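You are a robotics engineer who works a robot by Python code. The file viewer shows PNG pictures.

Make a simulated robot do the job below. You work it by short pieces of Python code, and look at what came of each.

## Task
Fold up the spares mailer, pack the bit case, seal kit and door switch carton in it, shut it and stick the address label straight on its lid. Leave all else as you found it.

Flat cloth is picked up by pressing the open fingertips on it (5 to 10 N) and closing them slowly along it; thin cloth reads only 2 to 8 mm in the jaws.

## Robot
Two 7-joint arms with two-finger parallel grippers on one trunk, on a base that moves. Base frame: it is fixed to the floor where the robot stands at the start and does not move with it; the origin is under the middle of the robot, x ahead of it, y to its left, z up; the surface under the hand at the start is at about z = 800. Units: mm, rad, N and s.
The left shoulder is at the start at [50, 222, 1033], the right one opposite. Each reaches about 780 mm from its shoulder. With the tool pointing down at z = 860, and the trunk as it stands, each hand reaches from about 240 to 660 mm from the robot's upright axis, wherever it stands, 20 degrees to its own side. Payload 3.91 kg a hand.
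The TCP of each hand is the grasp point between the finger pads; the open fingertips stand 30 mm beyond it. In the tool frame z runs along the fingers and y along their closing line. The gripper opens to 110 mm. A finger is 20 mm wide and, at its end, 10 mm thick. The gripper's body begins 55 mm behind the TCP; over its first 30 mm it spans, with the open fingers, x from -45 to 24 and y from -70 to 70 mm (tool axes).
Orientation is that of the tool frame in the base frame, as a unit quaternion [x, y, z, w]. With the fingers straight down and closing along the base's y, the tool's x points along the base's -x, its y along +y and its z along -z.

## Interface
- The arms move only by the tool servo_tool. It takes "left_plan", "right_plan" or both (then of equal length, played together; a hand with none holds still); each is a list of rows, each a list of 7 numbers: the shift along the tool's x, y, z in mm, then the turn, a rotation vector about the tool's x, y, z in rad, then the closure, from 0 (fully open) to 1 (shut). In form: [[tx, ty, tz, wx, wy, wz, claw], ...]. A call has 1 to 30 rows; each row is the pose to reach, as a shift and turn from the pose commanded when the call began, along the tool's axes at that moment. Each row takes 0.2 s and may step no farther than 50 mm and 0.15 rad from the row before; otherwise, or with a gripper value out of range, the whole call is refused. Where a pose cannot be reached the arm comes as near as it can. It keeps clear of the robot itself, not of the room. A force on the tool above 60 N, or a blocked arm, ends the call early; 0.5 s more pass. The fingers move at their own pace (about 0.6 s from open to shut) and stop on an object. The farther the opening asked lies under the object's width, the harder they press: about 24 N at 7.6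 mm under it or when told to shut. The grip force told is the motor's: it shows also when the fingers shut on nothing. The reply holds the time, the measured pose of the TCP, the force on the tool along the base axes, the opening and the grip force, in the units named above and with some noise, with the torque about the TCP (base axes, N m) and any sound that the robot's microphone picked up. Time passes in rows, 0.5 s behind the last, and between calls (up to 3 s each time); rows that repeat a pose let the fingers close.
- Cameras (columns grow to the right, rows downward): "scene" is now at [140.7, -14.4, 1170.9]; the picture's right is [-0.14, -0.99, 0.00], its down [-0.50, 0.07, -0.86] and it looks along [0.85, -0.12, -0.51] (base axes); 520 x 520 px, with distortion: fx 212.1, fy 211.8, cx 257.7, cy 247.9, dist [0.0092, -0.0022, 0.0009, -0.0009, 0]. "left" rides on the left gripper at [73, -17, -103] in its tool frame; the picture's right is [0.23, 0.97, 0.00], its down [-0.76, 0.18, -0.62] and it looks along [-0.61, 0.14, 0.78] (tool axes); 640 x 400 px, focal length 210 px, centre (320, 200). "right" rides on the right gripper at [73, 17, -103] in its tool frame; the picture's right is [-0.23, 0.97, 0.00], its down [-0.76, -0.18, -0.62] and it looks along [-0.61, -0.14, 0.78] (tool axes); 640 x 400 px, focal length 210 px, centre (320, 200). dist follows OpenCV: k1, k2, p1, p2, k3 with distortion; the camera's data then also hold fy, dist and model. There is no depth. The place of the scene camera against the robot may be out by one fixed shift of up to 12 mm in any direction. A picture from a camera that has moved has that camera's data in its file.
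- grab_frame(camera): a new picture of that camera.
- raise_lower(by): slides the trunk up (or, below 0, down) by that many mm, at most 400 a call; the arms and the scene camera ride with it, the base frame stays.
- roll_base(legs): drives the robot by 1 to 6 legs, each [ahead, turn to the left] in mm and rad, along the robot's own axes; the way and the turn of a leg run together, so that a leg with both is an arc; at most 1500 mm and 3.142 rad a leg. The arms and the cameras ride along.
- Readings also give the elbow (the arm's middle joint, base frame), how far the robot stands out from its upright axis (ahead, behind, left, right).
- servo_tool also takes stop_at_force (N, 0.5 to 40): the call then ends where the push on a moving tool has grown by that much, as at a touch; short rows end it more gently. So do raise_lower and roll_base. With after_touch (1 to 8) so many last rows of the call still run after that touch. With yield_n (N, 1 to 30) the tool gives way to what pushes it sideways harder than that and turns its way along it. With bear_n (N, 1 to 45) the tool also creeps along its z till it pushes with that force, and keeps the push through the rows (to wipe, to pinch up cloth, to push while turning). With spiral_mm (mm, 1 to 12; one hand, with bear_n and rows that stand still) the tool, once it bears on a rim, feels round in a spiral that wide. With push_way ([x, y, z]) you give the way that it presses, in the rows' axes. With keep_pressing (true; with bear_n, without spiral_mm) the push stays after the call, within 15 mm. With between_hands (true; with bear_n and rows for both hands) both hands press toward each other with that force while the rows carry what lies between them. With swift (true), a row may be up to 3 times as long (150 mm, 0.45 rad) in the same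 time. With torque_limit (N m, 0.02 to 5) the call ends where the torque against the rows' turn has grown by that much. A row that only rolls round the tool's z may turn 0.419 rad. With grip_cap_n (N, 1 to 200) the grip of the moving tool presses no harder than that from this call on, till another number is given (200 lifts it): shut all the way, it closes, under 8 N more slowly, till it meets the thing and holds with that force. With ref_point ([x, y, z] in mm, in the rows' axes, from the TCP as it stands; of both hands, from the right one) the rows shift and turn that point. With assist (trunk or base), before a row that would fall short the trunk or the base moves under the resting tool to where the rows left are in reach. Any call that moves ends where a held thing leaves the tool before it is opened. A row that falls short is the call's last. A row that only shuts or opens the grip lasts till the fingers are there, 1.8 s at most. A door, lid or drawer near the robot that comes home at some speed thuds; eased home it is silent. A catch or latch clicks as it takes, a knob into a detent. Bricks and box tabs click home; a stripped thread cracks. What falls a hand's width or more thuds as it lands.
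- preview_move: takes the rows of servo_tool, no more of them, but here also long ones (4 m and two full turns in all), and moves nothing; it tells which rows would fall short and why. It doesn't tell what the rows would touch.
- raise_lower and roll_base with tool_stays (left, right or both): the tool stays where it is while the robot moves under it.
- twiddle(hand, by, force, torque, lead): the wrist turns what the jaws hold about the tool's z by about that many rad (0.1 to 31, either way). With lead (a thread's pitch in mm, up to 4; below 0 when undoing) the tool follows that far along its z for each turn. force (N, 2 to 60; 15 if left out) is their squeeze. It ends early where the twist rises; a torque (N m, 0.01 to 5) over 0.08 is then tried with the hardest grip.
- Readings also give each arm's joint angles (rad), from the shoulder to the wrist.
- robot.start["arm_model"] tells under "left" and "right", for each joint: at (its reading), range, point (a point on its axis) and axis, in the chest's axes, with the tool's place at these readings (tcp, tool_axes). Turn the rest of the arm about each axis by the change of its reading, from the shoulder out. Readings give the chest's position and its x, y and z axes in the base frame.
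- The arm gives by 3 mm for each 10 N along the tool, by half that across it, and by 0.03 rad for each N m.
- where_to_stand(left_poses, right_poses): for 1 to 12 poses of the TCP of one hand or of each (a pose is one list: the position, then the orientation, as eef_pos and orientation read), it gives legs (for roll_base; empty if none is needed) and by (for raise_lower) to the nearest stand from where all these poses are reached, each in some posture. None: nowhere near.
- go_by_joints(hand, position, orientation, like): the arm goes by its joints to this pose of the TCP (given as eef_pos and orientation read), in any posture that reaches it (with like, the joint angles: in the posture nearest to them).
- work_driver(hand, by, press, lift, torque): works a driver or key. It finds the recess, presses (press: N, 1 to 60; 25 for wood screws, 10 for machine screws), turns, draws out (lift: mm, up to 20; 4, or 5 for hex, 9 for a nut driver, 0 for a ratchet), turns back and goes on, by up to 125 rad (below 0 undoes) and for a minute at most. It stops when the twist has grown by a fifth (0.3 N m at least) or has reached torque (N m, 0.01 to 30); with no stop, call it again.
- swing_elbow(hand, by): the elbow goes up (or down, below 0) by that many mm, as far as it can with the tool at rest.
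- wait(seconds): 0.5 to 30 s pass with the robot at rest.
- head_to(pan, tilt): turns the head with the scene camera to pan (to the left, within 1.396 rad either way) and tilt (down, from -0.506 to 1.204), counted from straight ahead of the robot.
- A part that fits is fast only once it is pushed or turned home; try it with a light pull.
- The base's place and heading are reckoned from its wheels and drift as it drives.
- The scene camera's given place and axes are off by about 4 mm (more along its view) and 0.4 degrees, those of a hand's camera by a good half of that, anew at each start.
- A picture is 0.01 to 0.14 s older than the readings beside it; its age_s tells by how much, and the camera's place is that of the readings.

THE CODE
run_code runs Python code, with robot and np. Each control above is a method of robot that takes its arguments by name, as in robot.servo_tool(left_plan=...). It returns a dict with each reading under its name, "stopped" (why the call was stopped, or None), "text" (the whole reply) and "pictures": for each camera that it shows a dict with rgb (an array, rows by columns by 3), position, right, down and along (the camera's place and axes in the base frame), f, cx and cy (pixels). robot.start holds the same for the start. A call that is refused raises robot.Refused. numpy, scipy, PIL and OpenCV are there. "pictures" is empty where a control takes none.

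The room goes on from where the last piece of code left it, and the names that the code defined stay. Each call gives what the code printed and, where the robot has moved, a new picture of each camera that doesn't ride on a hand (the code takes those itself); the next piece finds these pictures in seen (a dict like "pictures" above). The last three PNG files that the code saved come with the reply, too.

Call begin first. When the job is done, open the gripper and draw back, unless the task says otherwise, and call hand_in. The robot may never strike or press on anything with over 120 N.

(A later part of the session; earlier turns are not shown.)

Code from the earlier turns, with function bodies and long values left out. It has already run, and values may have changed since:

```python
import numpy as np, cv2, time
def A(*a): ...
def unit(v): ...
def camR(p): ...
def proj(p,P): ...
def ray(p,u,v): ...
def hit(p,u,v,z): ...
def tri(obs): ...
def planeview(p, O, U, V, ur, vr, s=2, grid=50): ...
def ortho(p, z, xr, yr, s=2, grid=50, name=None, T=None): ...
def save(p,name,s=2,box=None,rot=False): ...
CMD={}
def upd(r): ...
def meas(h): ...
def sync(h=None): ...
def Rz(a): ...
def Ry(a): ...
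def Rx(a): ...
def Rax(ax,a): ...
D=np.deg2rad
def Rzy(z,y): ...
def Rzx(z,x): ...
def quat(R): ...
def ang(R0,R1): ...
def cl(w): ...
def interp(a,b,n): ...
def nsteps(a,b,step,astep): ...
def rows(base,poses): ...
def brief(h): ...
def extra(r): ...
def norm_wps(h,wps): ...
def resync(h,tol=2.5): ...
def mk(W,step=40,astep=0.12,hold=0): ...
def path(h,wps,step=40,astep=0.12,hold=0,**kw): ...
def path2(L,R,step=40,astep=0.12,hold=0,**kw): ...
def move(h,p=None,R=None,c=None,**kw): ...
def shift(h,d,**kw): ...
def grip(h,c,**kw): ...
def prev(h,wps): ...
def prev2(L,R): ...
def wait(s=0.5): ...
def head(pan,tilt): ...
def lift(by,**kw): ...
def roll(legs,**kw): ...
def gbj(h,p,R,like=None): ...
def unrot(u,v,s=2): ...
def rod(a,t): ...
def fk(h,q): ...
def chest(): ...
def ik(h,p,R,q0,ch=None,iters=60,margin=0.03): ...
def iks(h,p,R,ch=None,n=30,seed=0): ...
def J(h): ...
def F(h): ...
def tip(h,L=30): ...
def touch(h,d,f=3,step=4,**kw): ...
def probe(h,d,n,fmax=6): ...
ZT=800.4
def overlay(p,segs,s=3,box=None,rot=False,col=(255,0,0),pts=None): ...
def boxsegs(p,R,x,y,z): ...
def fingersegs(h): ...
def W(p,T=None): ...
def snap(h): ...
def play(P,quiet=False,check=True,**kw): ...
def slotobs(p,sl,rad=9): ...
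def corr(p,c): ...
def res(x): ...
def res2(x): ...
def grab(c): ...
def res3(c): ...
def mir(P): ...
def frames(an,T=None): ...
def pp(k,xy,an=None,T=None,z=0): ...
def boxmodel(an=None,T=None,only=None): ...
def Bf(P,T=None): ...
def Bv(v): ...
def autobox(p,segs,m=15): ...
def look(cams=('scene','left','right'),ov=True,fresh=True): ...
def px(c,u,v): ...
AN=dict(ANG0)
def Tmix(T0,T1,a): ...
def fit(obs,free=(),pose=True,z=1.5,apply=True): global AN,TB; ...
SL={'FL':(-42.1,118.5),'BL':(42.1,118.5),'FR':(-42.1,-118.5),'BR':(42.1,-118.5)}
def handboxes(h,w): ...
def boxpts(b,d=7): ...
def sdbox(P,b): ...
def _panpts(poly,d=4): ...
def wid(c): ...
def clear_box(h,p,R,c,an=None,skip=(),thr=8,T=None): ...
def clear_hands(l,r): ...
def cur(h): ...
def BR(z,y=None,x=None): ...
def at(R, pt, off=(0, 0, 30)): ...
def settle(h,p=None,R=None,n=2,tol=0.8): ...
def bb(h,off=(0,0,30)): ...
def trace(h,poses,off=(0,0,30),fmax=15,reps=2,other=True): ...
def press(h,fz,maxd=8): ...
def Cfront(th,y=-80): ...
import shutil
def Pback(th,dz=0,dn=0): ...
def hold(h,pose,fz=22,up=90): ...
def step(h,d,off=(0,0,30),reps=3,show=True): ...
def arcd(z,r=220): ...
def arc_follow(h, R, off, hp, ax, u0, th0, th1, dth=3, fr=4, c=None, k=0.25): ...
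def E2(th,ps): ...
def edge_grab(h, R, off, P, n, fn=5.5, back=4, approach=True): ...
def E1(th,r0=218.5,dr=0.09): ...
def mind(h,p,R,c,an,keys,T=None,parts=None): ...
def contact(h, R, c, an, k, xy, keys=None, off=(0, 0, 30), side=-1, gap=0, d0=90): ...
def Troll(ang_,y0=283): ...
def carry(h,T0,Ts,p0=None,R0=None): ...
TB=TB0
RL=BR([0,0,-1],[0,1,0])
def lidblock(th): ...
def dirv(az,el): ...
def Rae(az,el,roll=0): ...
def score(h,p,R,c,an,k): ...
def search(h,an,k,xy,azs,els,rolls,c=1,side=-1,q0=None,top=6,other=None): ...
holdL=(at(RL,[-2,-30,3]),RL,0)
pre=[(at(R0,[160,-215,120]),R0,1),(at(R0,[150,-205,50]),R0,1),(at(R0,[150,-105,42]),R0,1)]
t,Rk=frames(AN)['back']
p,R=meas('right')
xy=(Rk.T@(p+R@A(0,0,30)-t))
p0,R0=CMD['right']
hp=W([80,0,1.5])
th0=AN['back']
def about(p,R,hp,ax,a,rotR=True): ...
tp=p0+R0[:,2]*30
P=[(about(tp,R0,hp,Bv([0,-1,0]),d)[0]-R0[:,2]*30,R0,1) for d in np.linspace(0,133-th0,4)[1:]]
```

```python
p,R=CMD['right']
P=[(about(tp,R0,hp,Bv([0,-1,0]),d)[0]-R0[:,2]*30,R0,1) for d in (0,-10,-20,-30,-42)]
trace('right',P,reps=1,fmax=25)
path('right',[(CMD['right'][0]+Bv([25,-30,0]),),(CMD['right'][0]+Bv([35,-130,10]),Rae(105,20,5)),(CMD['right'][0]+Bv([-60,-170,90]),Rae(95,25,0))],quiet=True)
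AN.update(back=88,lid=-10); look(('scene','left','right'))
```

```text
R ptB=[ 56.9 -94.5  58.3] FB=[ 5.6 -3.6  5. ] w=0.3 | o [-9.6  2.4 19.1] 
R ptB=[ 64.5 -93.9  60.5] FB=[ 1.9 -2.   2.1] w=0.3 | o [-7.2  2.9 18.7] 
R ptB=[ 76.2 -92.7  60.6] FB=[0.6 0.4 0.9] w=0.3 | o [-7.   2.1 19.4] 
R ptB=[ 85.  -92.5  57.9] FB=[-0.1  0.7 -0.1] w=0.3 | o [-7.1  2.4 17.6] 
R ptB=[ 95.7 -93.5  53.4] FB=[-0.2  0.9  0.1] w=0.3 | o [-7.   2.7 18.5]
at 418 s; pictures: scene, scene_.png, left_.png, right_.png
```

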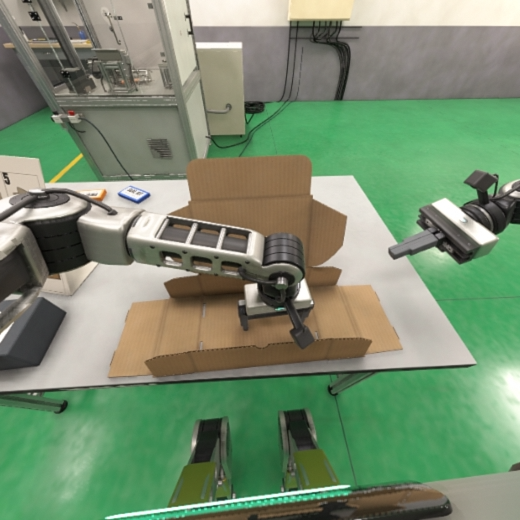

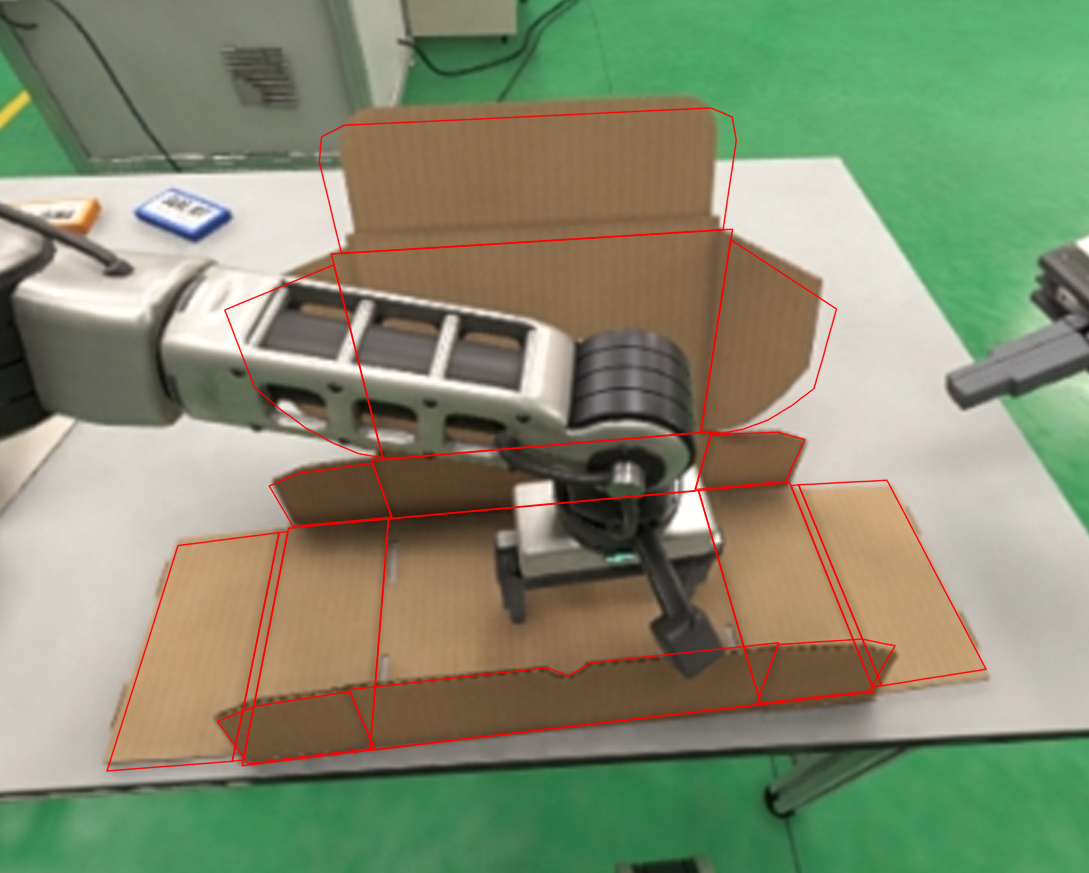

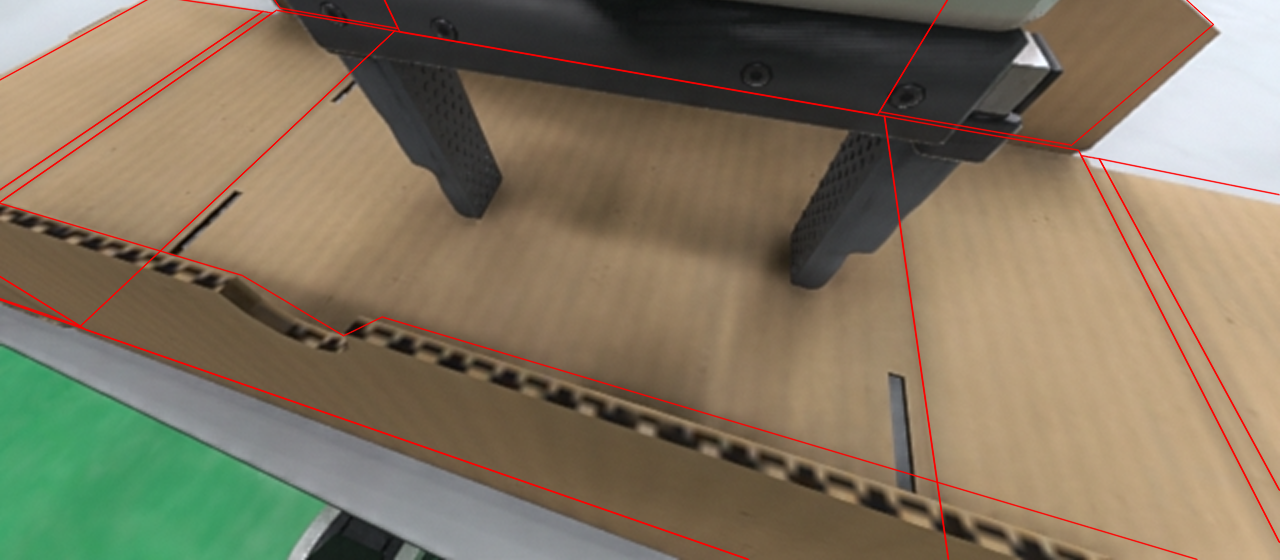

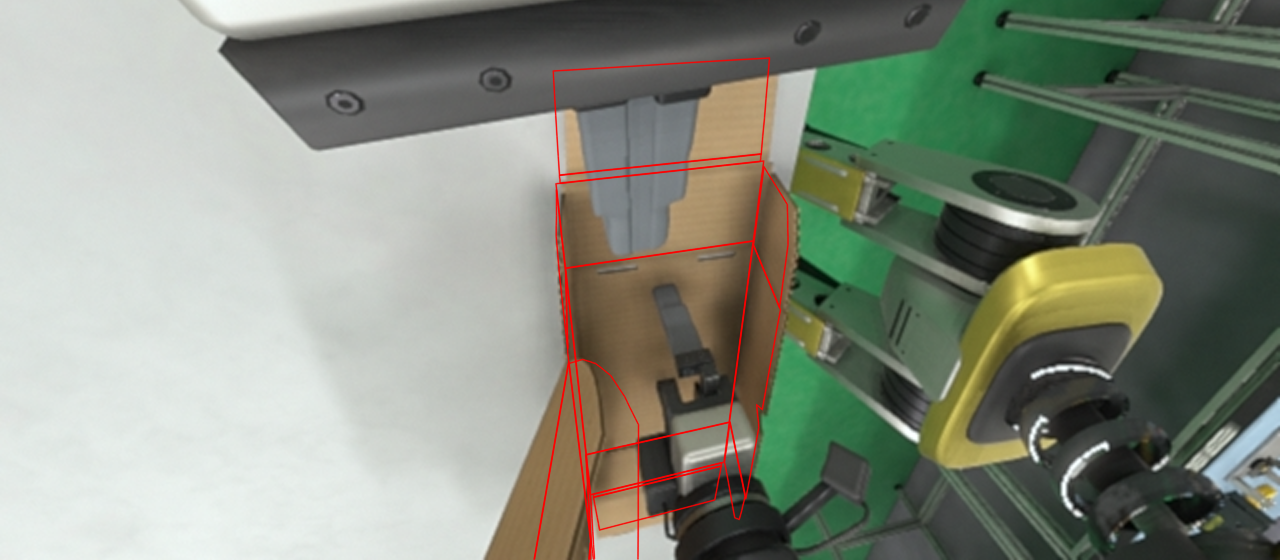

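```python
fit([('scene',394,560,'base',SL['BL']),('scene',105,764,'innerL',(-74,281.5)),('scene',175,540,'innerL',(74,281.5)),('scene',989,678,'innerR',(-74,-281.5)),('scene',886,487,'innerR',(74,-281.5)),('left',205,223,'base',SL['FL']),('left',902,432,'base',SL['FR']),('right',617,269,'base',SL['BR']),('right',716,256,'base',SL['FR']),('left',1220,32,'earBR',(138,-197)),('scene',270,481,'earBL',(138,197)),('scene',804,441,'earBR',(138,-197)),('scene',822,280,'dustR',(284,-180)),('scene',721,215,'lid',(314.5,-113.5)),('scene',347,235,'lid',(314.5,113.5)),('right',602,440,'dustR',(228,-180)),('scene',218,716,'earFL',(-137,197)),('scene',897,654,'earFR',(-137,-197))],['back','lid','dustR','front'])
def flapgrip(an,k,xy,zdir,xdir):
    t,Rk=frames(an)[k]; R=Rzx(Rk@A(zdir),Rk@A(xdir)); return (t+Rk@A(xy[0],xy[1],0)-R[:,2]*30,R)
PP=[]
for du in (AN['dustR'],25,10,-5,-15,-24):
    an=dict(AN,dustR=du); p,R=flapgrip(an,'dustR',(255,-148),[-0.15,1,0],[1,0,0]); PP.append((p,R,1)); print(du,np.round(Bf(p)),R[:,2],clear_box('right',p,R,cl(20),an),clear_hands(cur('left'),PP[-1]))
pre=(PP[0][0]-PP[0][1][:,2]*60,PP[0][1],cl(40))
print(prev('right',[pre]+PP))
```

```text
pose [ 489.1 -637.4] -0.02 {'back': np.float64(86.3), 'lid': np.float64(-18.9), 'dustR': np.float64(40.9), 'front': np.float64(101.1)} res [1.6 0.1 3.  1.1 3.1 1.9 0.4 1.2 1.9 0.9 0.4 1.5 0.8 1.5 2.  1.4 2.  1.4]
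40.88094499353643 [  85. -162.  189.] [ 0.541  0.748 -0.386] {} (67.5, 'body/tip-')
25 [  99. -172.  183.] [ 0.329  0.896 -0.298] {} (73.8, 'body/tip-')
10 [ 114. -177.  177.] [ 0.102  0.974 -0.203] {} (80.0, 'body/tip-')
-5 [ 129. -177.  171.] [-0.136  0.985 -0.104] {} (86.1, 'body/tip-')
-15 [ 140. -175.  167.] [-0.293  0.955 -0.039] {} (89.9, 'body/tip-')
-24 [ 148. -172.  163.] [-0.428  0.904  0.018] {} (93.0, 'body/tip-')
every row is in reach
at 418 s; pictures: scene
```

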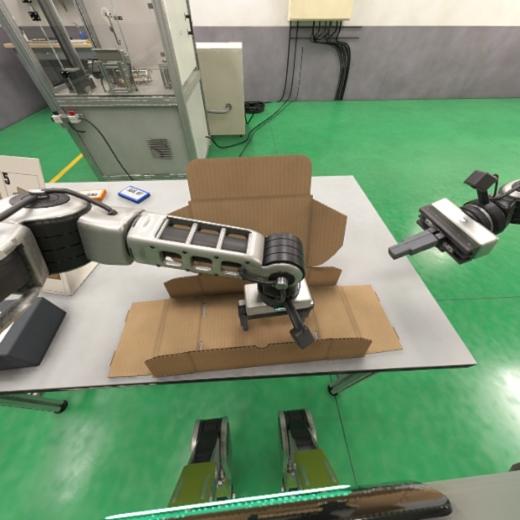

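```python
print(clear_box('right',*pre))
path('right',[pre],quiet=True); settle('right')
path('right',[(PP[0][0],PP[0][1],cl(40))],step=15)
look(('right',))
```

```text
{}
R p=[ 575.7 -801.3  989.6] err=[ 1.1 -1.9  0.1] aerr=0.004 F=[-0.3, -0.2, 0.1] T=[0.01, 0.01, 0.01] w=39.9 g=0.2
at 423 s; pictures: scene, right_.png
```

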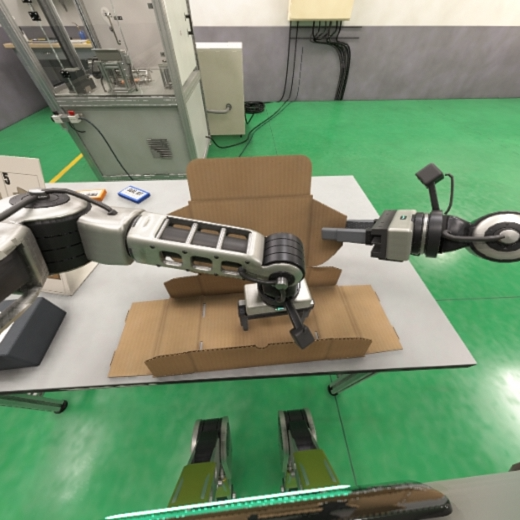

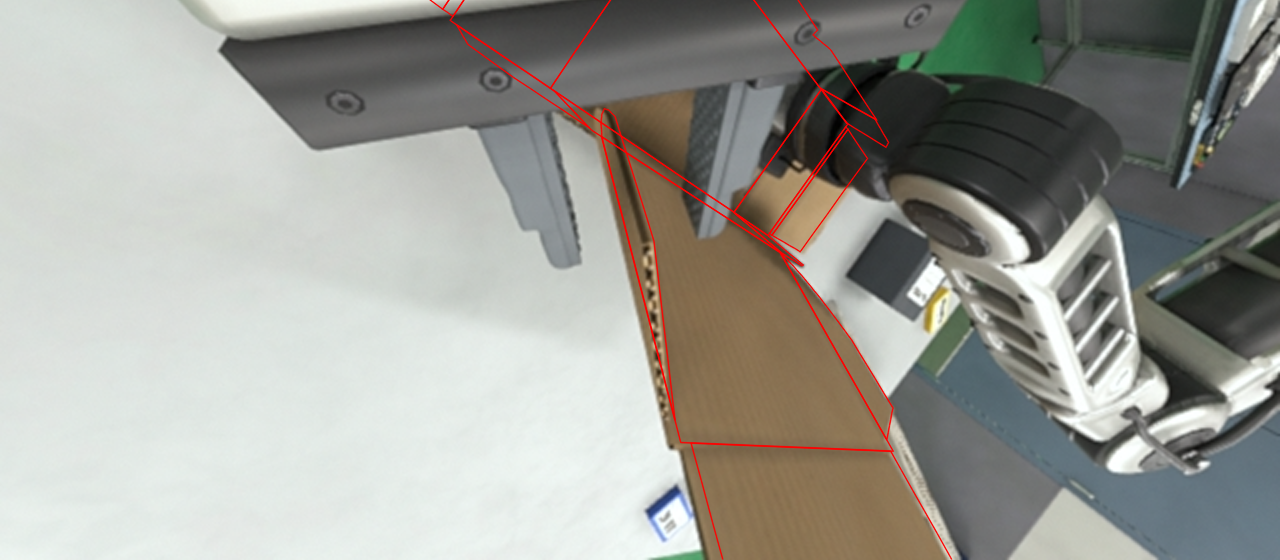

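```python
grip('right',1,grip_cap_n=18)
trace('right',PP[1:],reps=0,fmax=10); wait(1)
path('right',[PP[4],PP[3],PP[2]],quiet=True)
grip('right',cl(50),quiet=True)
path('right',[(CMD['right'][0]-CMD['right'][1][:,2]*70,)],quiet=True)
AN['dustR']=5; look(('scene','right'))
```

```text
R p=[ 574.6 -801.   989. ] err=[ 0.  -1.6 -0.5] aerr=0.009 F=[0.6, -1.4, -0.2] T=[0.05, -0.07, -0.13] w=2.2 g=23.7
R ptB=[ 107.7 -147.9  174.1] FB=[ 0.4 -1.2  2. ] w=2.2 | o [-3.8  0.7 18.3] 
R ptB=[ 113.8 -150.3  171. ] FB=[ 0.7 -0.4  0.9] w=2.2 | o [-3.8  1.4 17.7] 
R ptB=[ 124.2 -149.9  168. ] FB=[ 1.5 -3.6  0.8] w=2.2 | o [-3.6  2.7 19.4] 
R ptB=[ 127.8 -148.4  166.5] FB=[ 1.9 -4.2  1. ] w=2.2 | o [-3.1  1.7 18.1] 
R ptB=[ 132.2 -147.4  163. ] FB=[ 1.  -3.   1.6] w=2.2 | o [-3.4  1.5 18.1]
at 435 s; pictures: scene, scene_.png, right_.png
```

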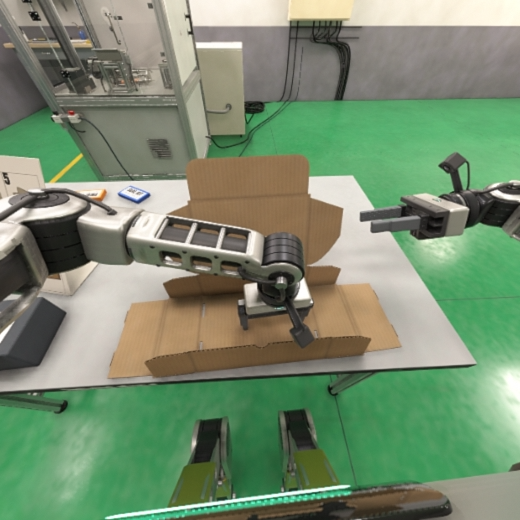

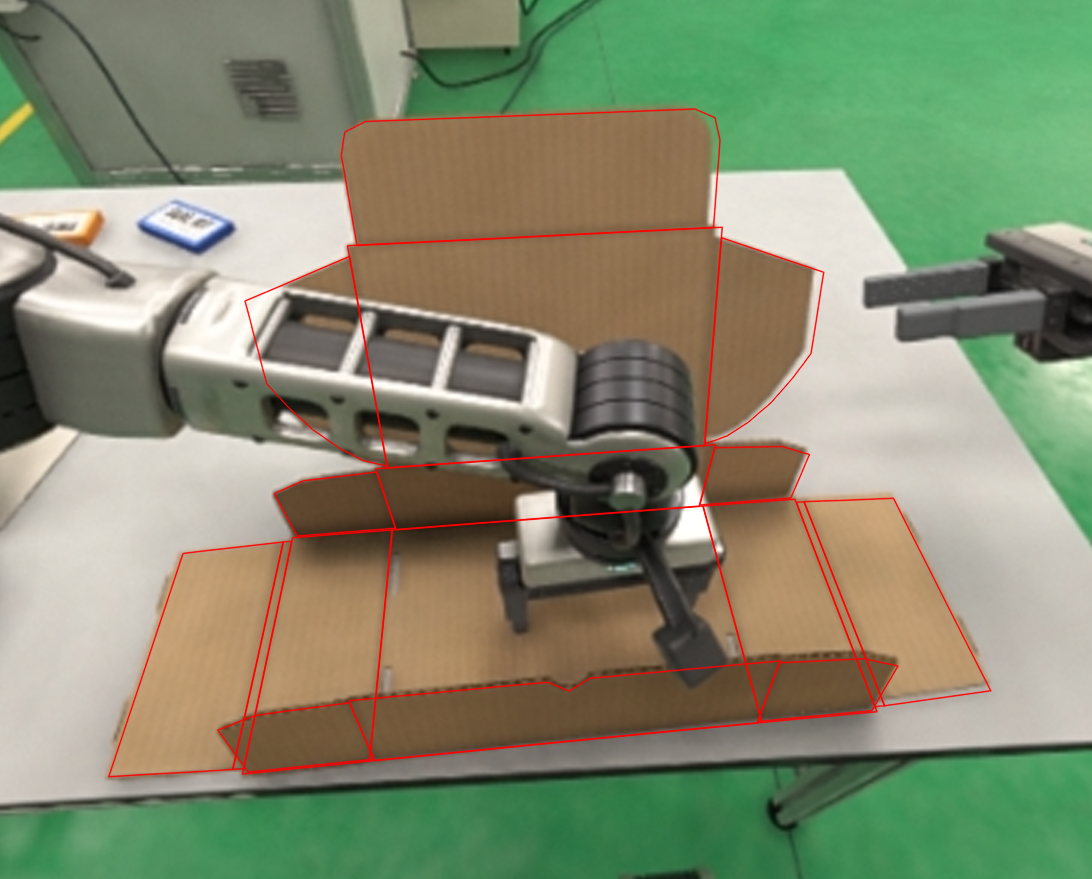

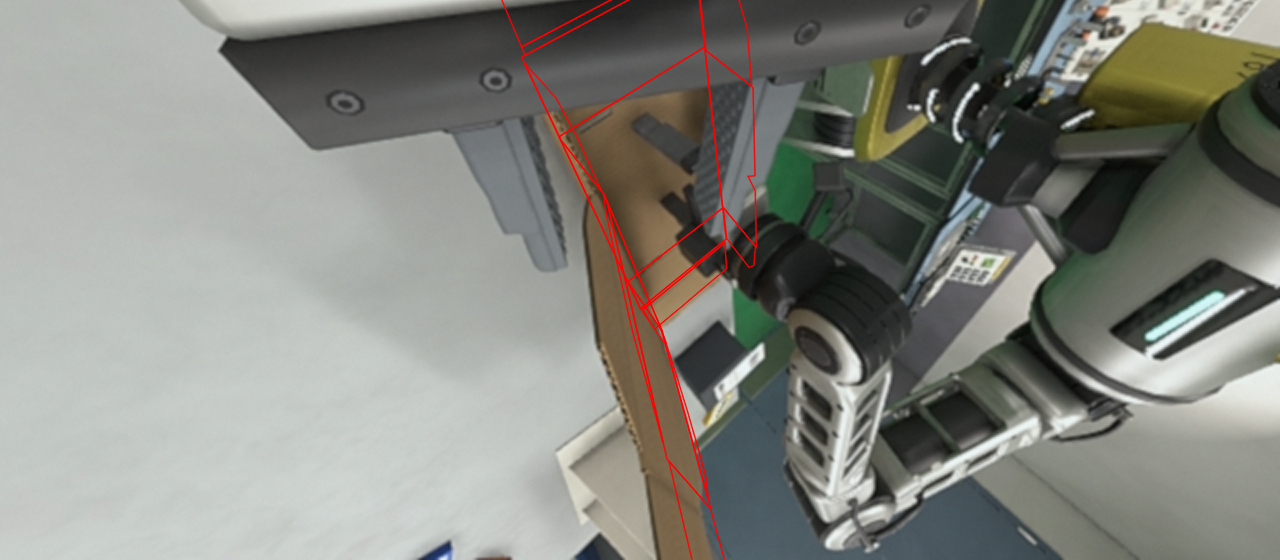

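```python
shift('left',[0,0,15],quiet=True); sync()
path('left',[(at(RL,[-5,20,130]),RL,0),(at(RL,[10,130,170]),RL,0)],quiet=True)
path('right',[(at(RL,[30,-270,170]),Rz(-0.6)@RL,1)],quiet=True)
roll([[-100,0]])
head(-0.05,0.8)
look()
```

```text
None [83.1, -611.2, -0.007]
at 445 s; pictures: scene, scene_.png, left_.png, right_.png
```

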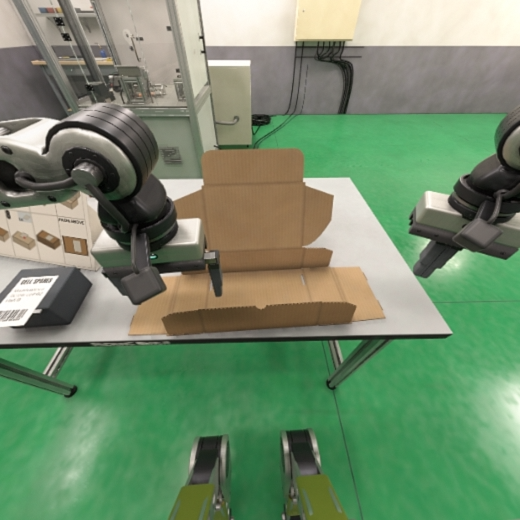

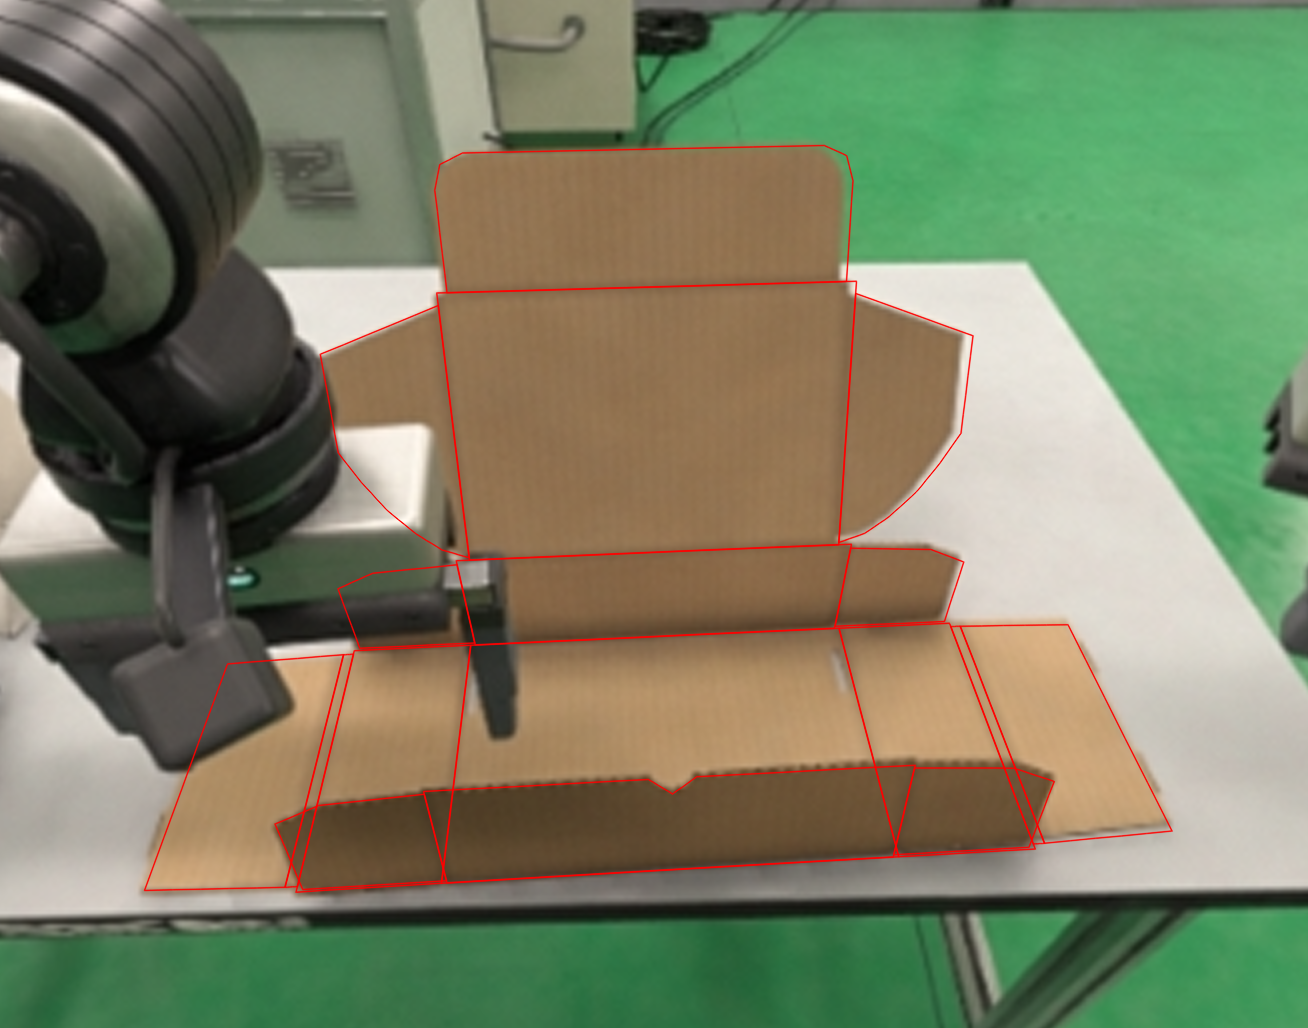

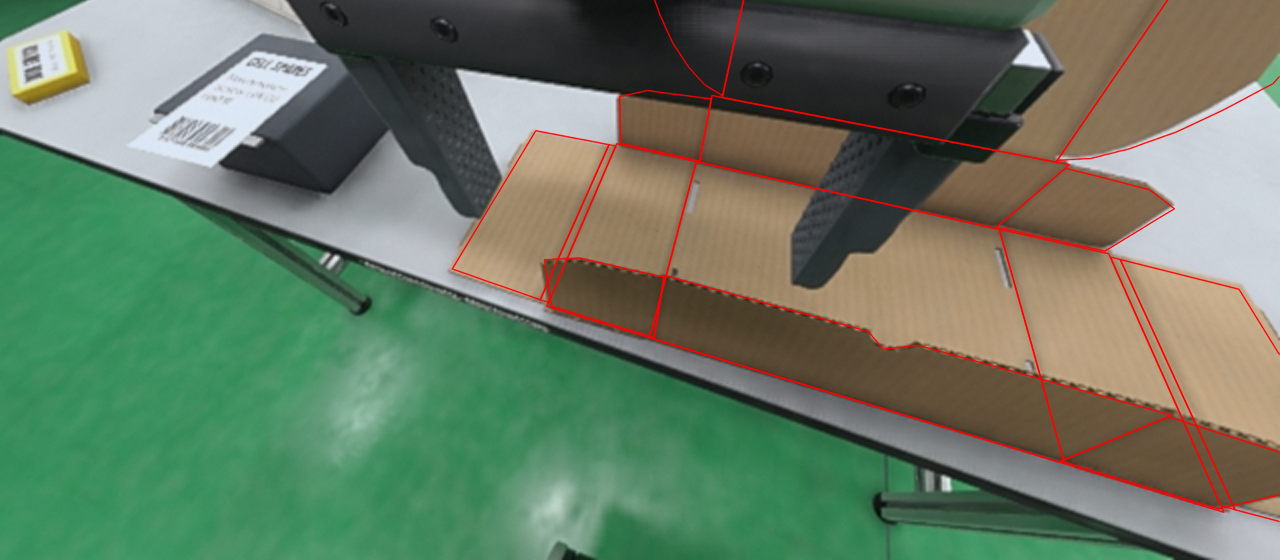

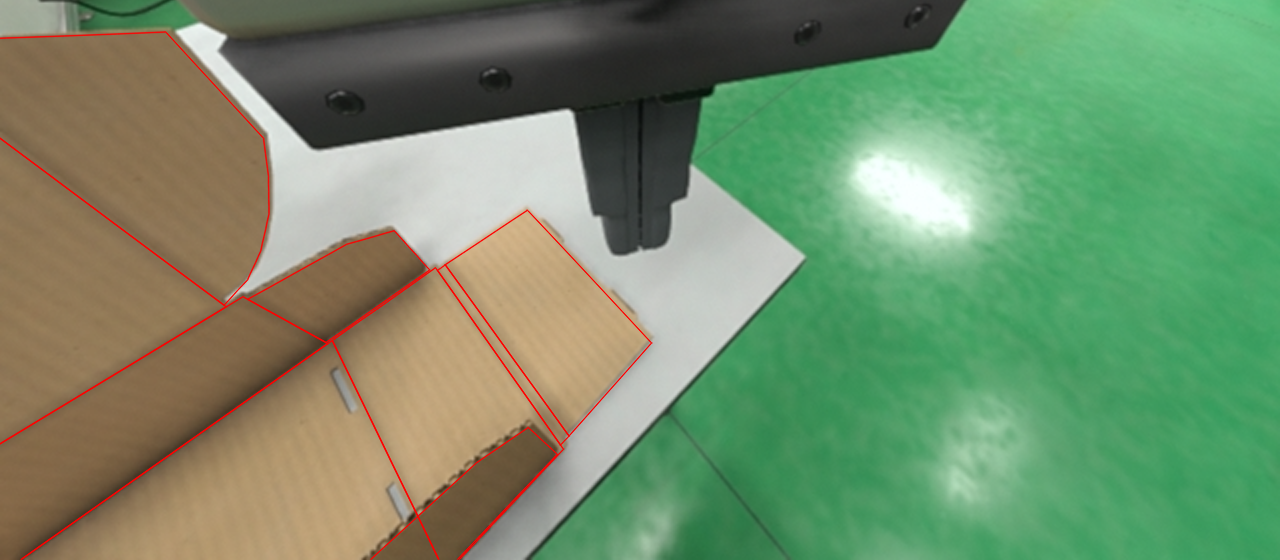

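```python
AN['dustR']=-5; AN['lid']=-20
fit([('left',693,196,'base',SL['BL']),('left',1003,267,'base',SL['BR']),('right',344,390,'base',SL['BR']),('left',452,269,'innerL',(-74,281.5)),('right',651,341,'innerR',(-74,-281.5)),('right',527,209,'innerR',(74,-281.5))])
def earplan(h,k,R,phis,rad=52,zz=42,wall=91,other=None,verbose=True):
    sx=-1 if k[3]=='F' else 1; sy=1 if k[4]=='L' else -1; w='front' if sx<0 else 'back'; P=[]
    for ph in phis:
        an=dict(AN); an[k]=ph
        if ph>12 and an[w]>wall: an[w]=wall
        Rr_=R(ph) if callable(R) else R
        p=contact(h,Rr_,1,an,k,(sx*(80+zz),sy*(121.5+rad)),d0=45); P.append((p,Rr_,1))
        if verbose:
            cb={n:d for n,d in clear_box(h,p,Rr_,1,an).items() if not n.startswith((k+':tip',k+':fin'))}
            ch=clear_hands(*((other,P[-1]) if h=='right' else (P[-1],other))) if other else ''
            print(ph,np.round(Bf(p+Rr_[:,2]*30)),cb,ch)
    return P
RL=BR([0,0,-1],[0,1,0]); holdL=(at(RL,[0,45,3]),RL,0); print(clear_box('left',*holdL))
phis=(-12,0,15,30,50,70,90,105,118,128)
Re=Rae(90,55,0)
PF=earplan('right','earFR',Re,phis,other=holdL); print(prev('right',[(PF[0][0]+A(0,0,100),Re)]+PF))
AN['earFR']=92; 
PBk=earplan('right','earBR',Re,phis,other=holdL); AN['earFR']=0
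```

```text
pose [ 489.1 -637.7] 0.13 {} res [1.2 0.9 0.7 0.4 0.1 0.3]
{'base:tip+': -0.0, 'base:tip-': -0.0, 'table:tip+': 3.0, 'table:tip-': 3.0}
-12 [-100. -169.   48.] {} (145.1, 'body/cam')
0 [ -84. -174.   45.] {} (144.9, 'body/cam')
15 [ -78. -175.   43.] {} (145.1, 'body/cam')
30 [ -65. -173.   43.] {} (142.7, 'body/cam')
50 [ -48. -165.   43.] {} (134.1, 'fin-/tip+')
70 [ -35. -151.   43.] {} (117.3, 'fin-/tip+')
90 [ -27. -131.   43.] {} (96.9, 'fin-/tip+')
105 [ -26. -119.   43.] {} (85.0, 'fin-/tip+')
118 [ -27. -108.   43.] {} (74.4, 'fin-/tip+')
128 [ -30. -100.   43.] {} (66.4, 'fin-/tip+')
every row is in reach
-12 [ 116. -168.   41.] {'dustR:cam': -14.3} (151.5, 'body/tip-')
0 [ 102. -174.   42.] {'dustR:cam': -5.4} (151.4, 'body/tip-')
15 [  84. -176.   43.] {} (148.4, 'body/tip-')
30 [  69. -173.   44.] {} (144.1, 'body/tip-')
50 [  52. -166.   45.] {} (135.2, 'fin-/tip-')
70 [  38. -151.   46.] {'dustR:body': 5.9} (118.1, 'fin-/tip-')
90 [  31. -131.   47.] {'dustR:body': 5.2} (97.3, 'fin-/tip-')
105 [  30. -118.   47.] {'dustR:body': 3.5} (84.8, 'fin-/tip-')
118 [  31. -108.   47.] {'dustR:body': 0.2} (75.0, 'fin-/tip-')
128 [ 34. -99.  47.] {'dustR:body': -3.8} (66.7, 'fin-/tip-')
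at 445 s; pictures: scene
```

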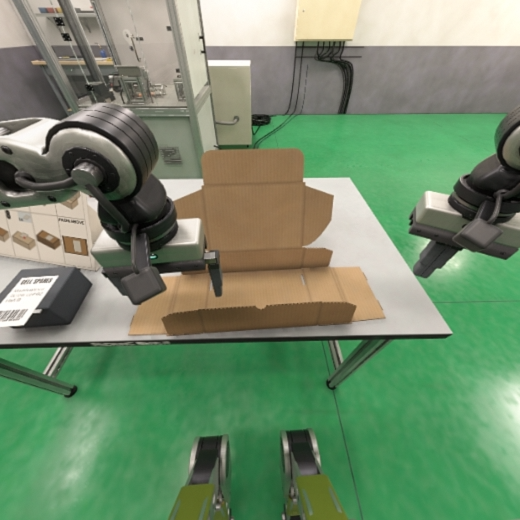

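```python
hold('left',holdL,14,up=110)
path('right',[(PF[0][0]+Bv([0,-30,110]),Re,1),(PF[0][0],Re,1)],quiet=True); settle('right')
trace('right',PF[1:],reps=0,fmax=8)
AN['earFR']=128; AN['front']=92; look(('right',)); shutil.copy('right_.png','r1.png')
path('right',[PF[-3],PF[-4],PF[-5],(PF[-5][0]+Bv([15,-40,60]),)],quiet=True)
AN['earFR']=95; look(('scene','right'))
```

```text
L ptB=[ 0.4 43.5  3.1] FB=[-1.7  3.3 14.8] w=110.0
R ptB=[ -80.1 -175.1   46.1] FB=[0.5 0.3 0.5] w=0.1 | o [-0.5  2.4 13.6] 
R ptB=[ -76.6 -177.4   44.6] FB=[-0.  -0.1  0.8] w=0.1 | o [-1.2  3.  14.9] 
R ptB=[ -64.4 -177.1   42.9] FB=[-4.3 -2.1  0.5] w=0.1 | o [ 2.   3.1 14.6] 
R ptB=[ -47.7 -168.1   43.2] FB=[-4.9 -5.6  0.8] w=0.1 | o [ 6.1  6.  14.3] 
R ptB=[ -31.7 -158.1   42.5] FB=[ -6.4 -12.6   5.1] w=0.1 | o [ 6.4  7.9 16. ] 
trace stop
at 462 s; pictures: scene, r1.png, scene_.png, right_.png
```

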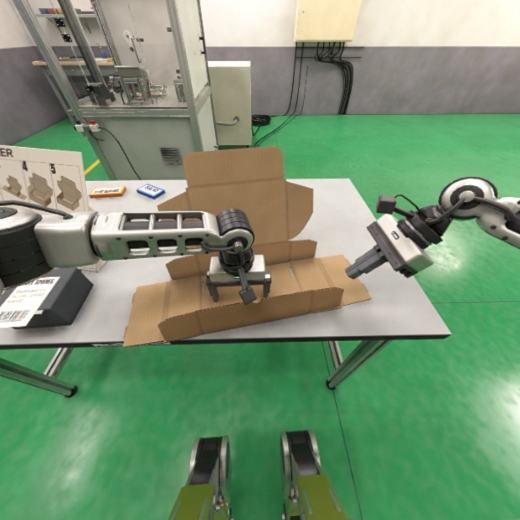

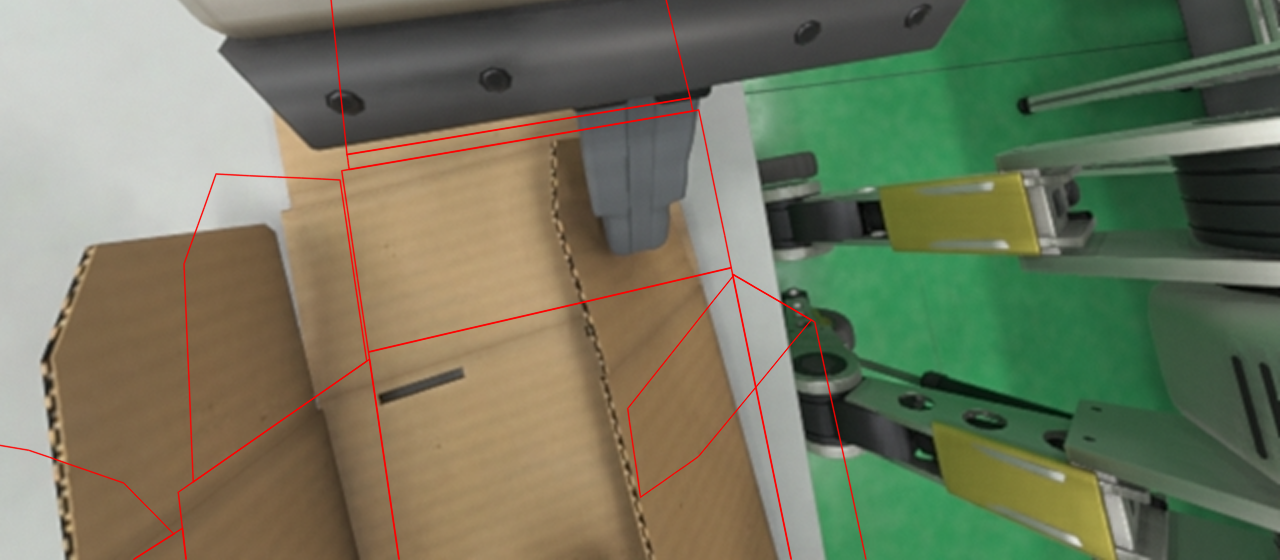

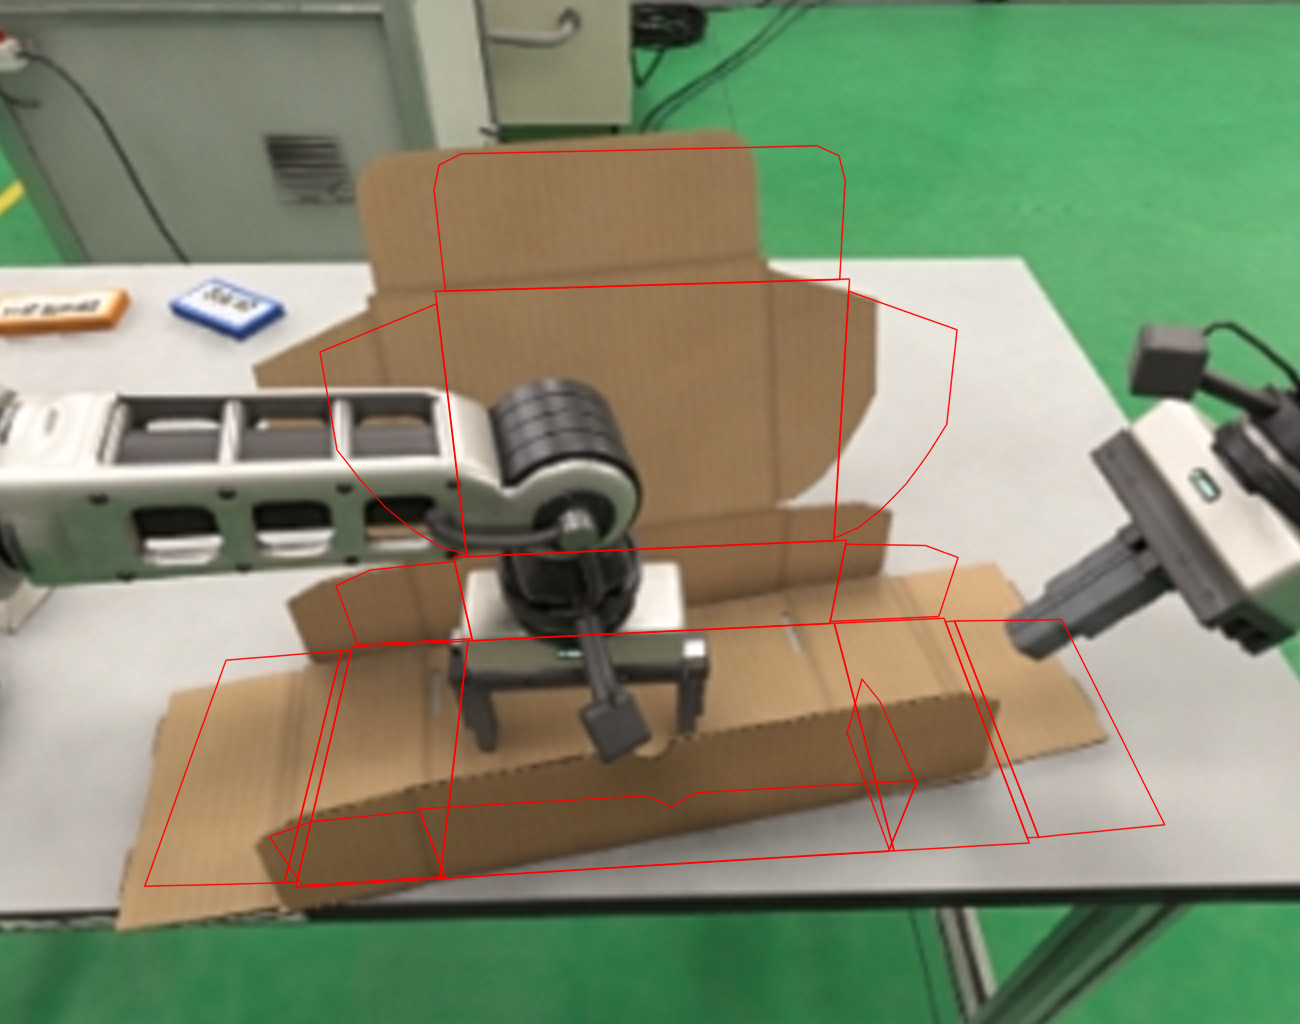

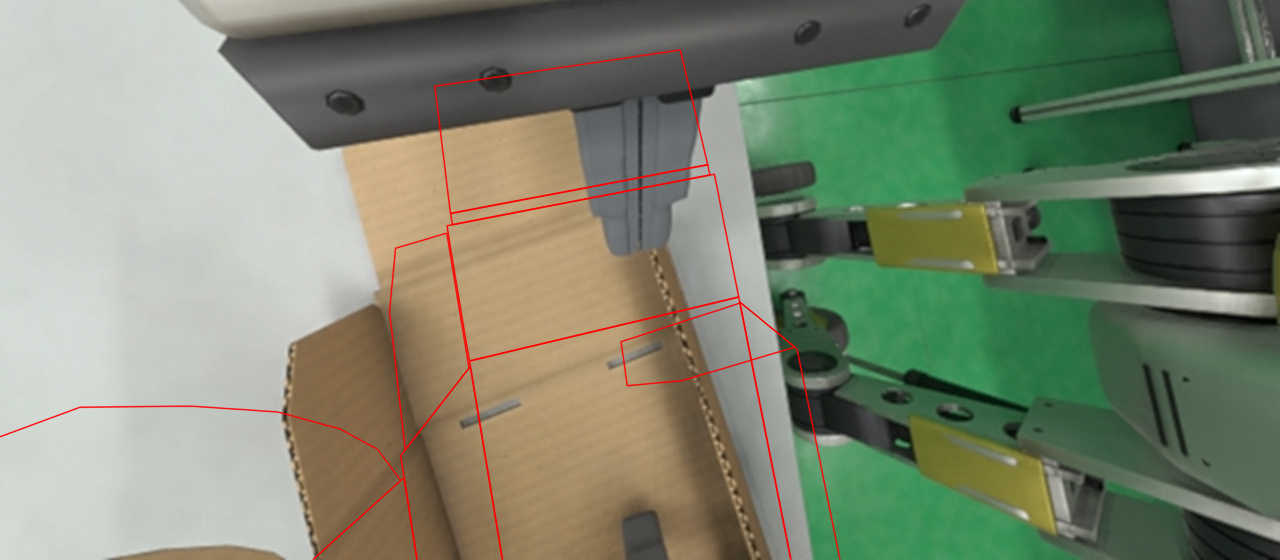

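```python
AN['earFR']=0; AN['front']=101
fit([('scene',436,691,'base',SL['BL']),('scene',793,632,'base',SL['BR']),('scene',118,931,'innerL',(-74,281.5)),('scene',173,692,'innerL',(74,281.5)),('scene',1107,741,'innerR',(-74,-281.5)),('scene',996,564,'innerR',(74,-281.5)),('right',490,413,'base',SL['BR']),('right',635,354,'base',SL['FR']),('scene',256,844,'earFL',(-137,197)),('scene',998,702,'earFR',(-137,-197)),('scene',891,513,'earBR',(138,-197)),('scene',288,603,'earBL',(138,197)),('scene',768,260,'lid',(314.5,-113.5)),('scene',366,297,'lid',(314.5,113.5))],['front','back','lid','earFR'])
path('right',[(CMD['right'][0]+A(-20,-130,60),)],quiet=True)
shift('left',[0,0,15],quiet=True); sync()
def handle(h,y=-25,cap=18):
    w=D(AN['front']); uF=A(-np.cos(w),0,np.sin(w))
    RG=BR(-uF,x=[0,-1 if h=='left' else 1,0]); pG=at(RG,A(-80,y,1.5)+uF*35)
    p=CMD[h][0].copy(); p[2]=max(p[2],ZT+135)
    path(h,[(p,None,cl(36)),(pG+Bv(uF*70),RG)],quiet=True); settle(h)
    path(h,[(pG,RG)],step=20,quiet=True); settle(h)
    grip(h,1,grip_cap_n=cap); return uF
uF=handle('left',y=25)
T1=(A(505,-665,ZT),Rz(D(-1)))
up=lambda T,z:(T[0]+A(0,0,z),T[1])
play({'left':carry('left',TB,[up(Tmix(TB,T1,a_),1.5) for a_ in np.linspace(0,1,10)]+[T1])})
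TB=T1
grip('left',cl(36),quiet=True); path('left',[(CMD['left'][0]+Bv(uF*75),),(CMD['left'][0]+Bv([40,60,110]),)],quiet=True)
look()
```

```text
pose [ 503.6 -620.4] 8.0 {'front': np.float64(100.6), 'back': np.float64(86.3), 'lid': np.float64(-21.5), 'earFR': np.float64(3.0)} res [0.3 0.5 0.5 1.2 0.3 2.3 0.6 0.9 0.2 0.1 2.6 1.  2.9 1.4]
L p=[ 432.8 -604.3  868.8] err=[0.  0.8 3. ] aerr=0.004 F=[0.0, 0.7, 1.9] T=[-0.03, 0.06, -0.04] w=3.0 g=24.4
L p=[ 438.1 -640.1  868.1] err=[ 0.7 -1.3  2.3] aerr=0.009 F=[-0.4, 2.2, 4.7] T=[0.12, 0.13, 0.03] w=3.0 g=24.5
at 480 s; pictures: scene, scene_.png, left_.png, right_.png
```

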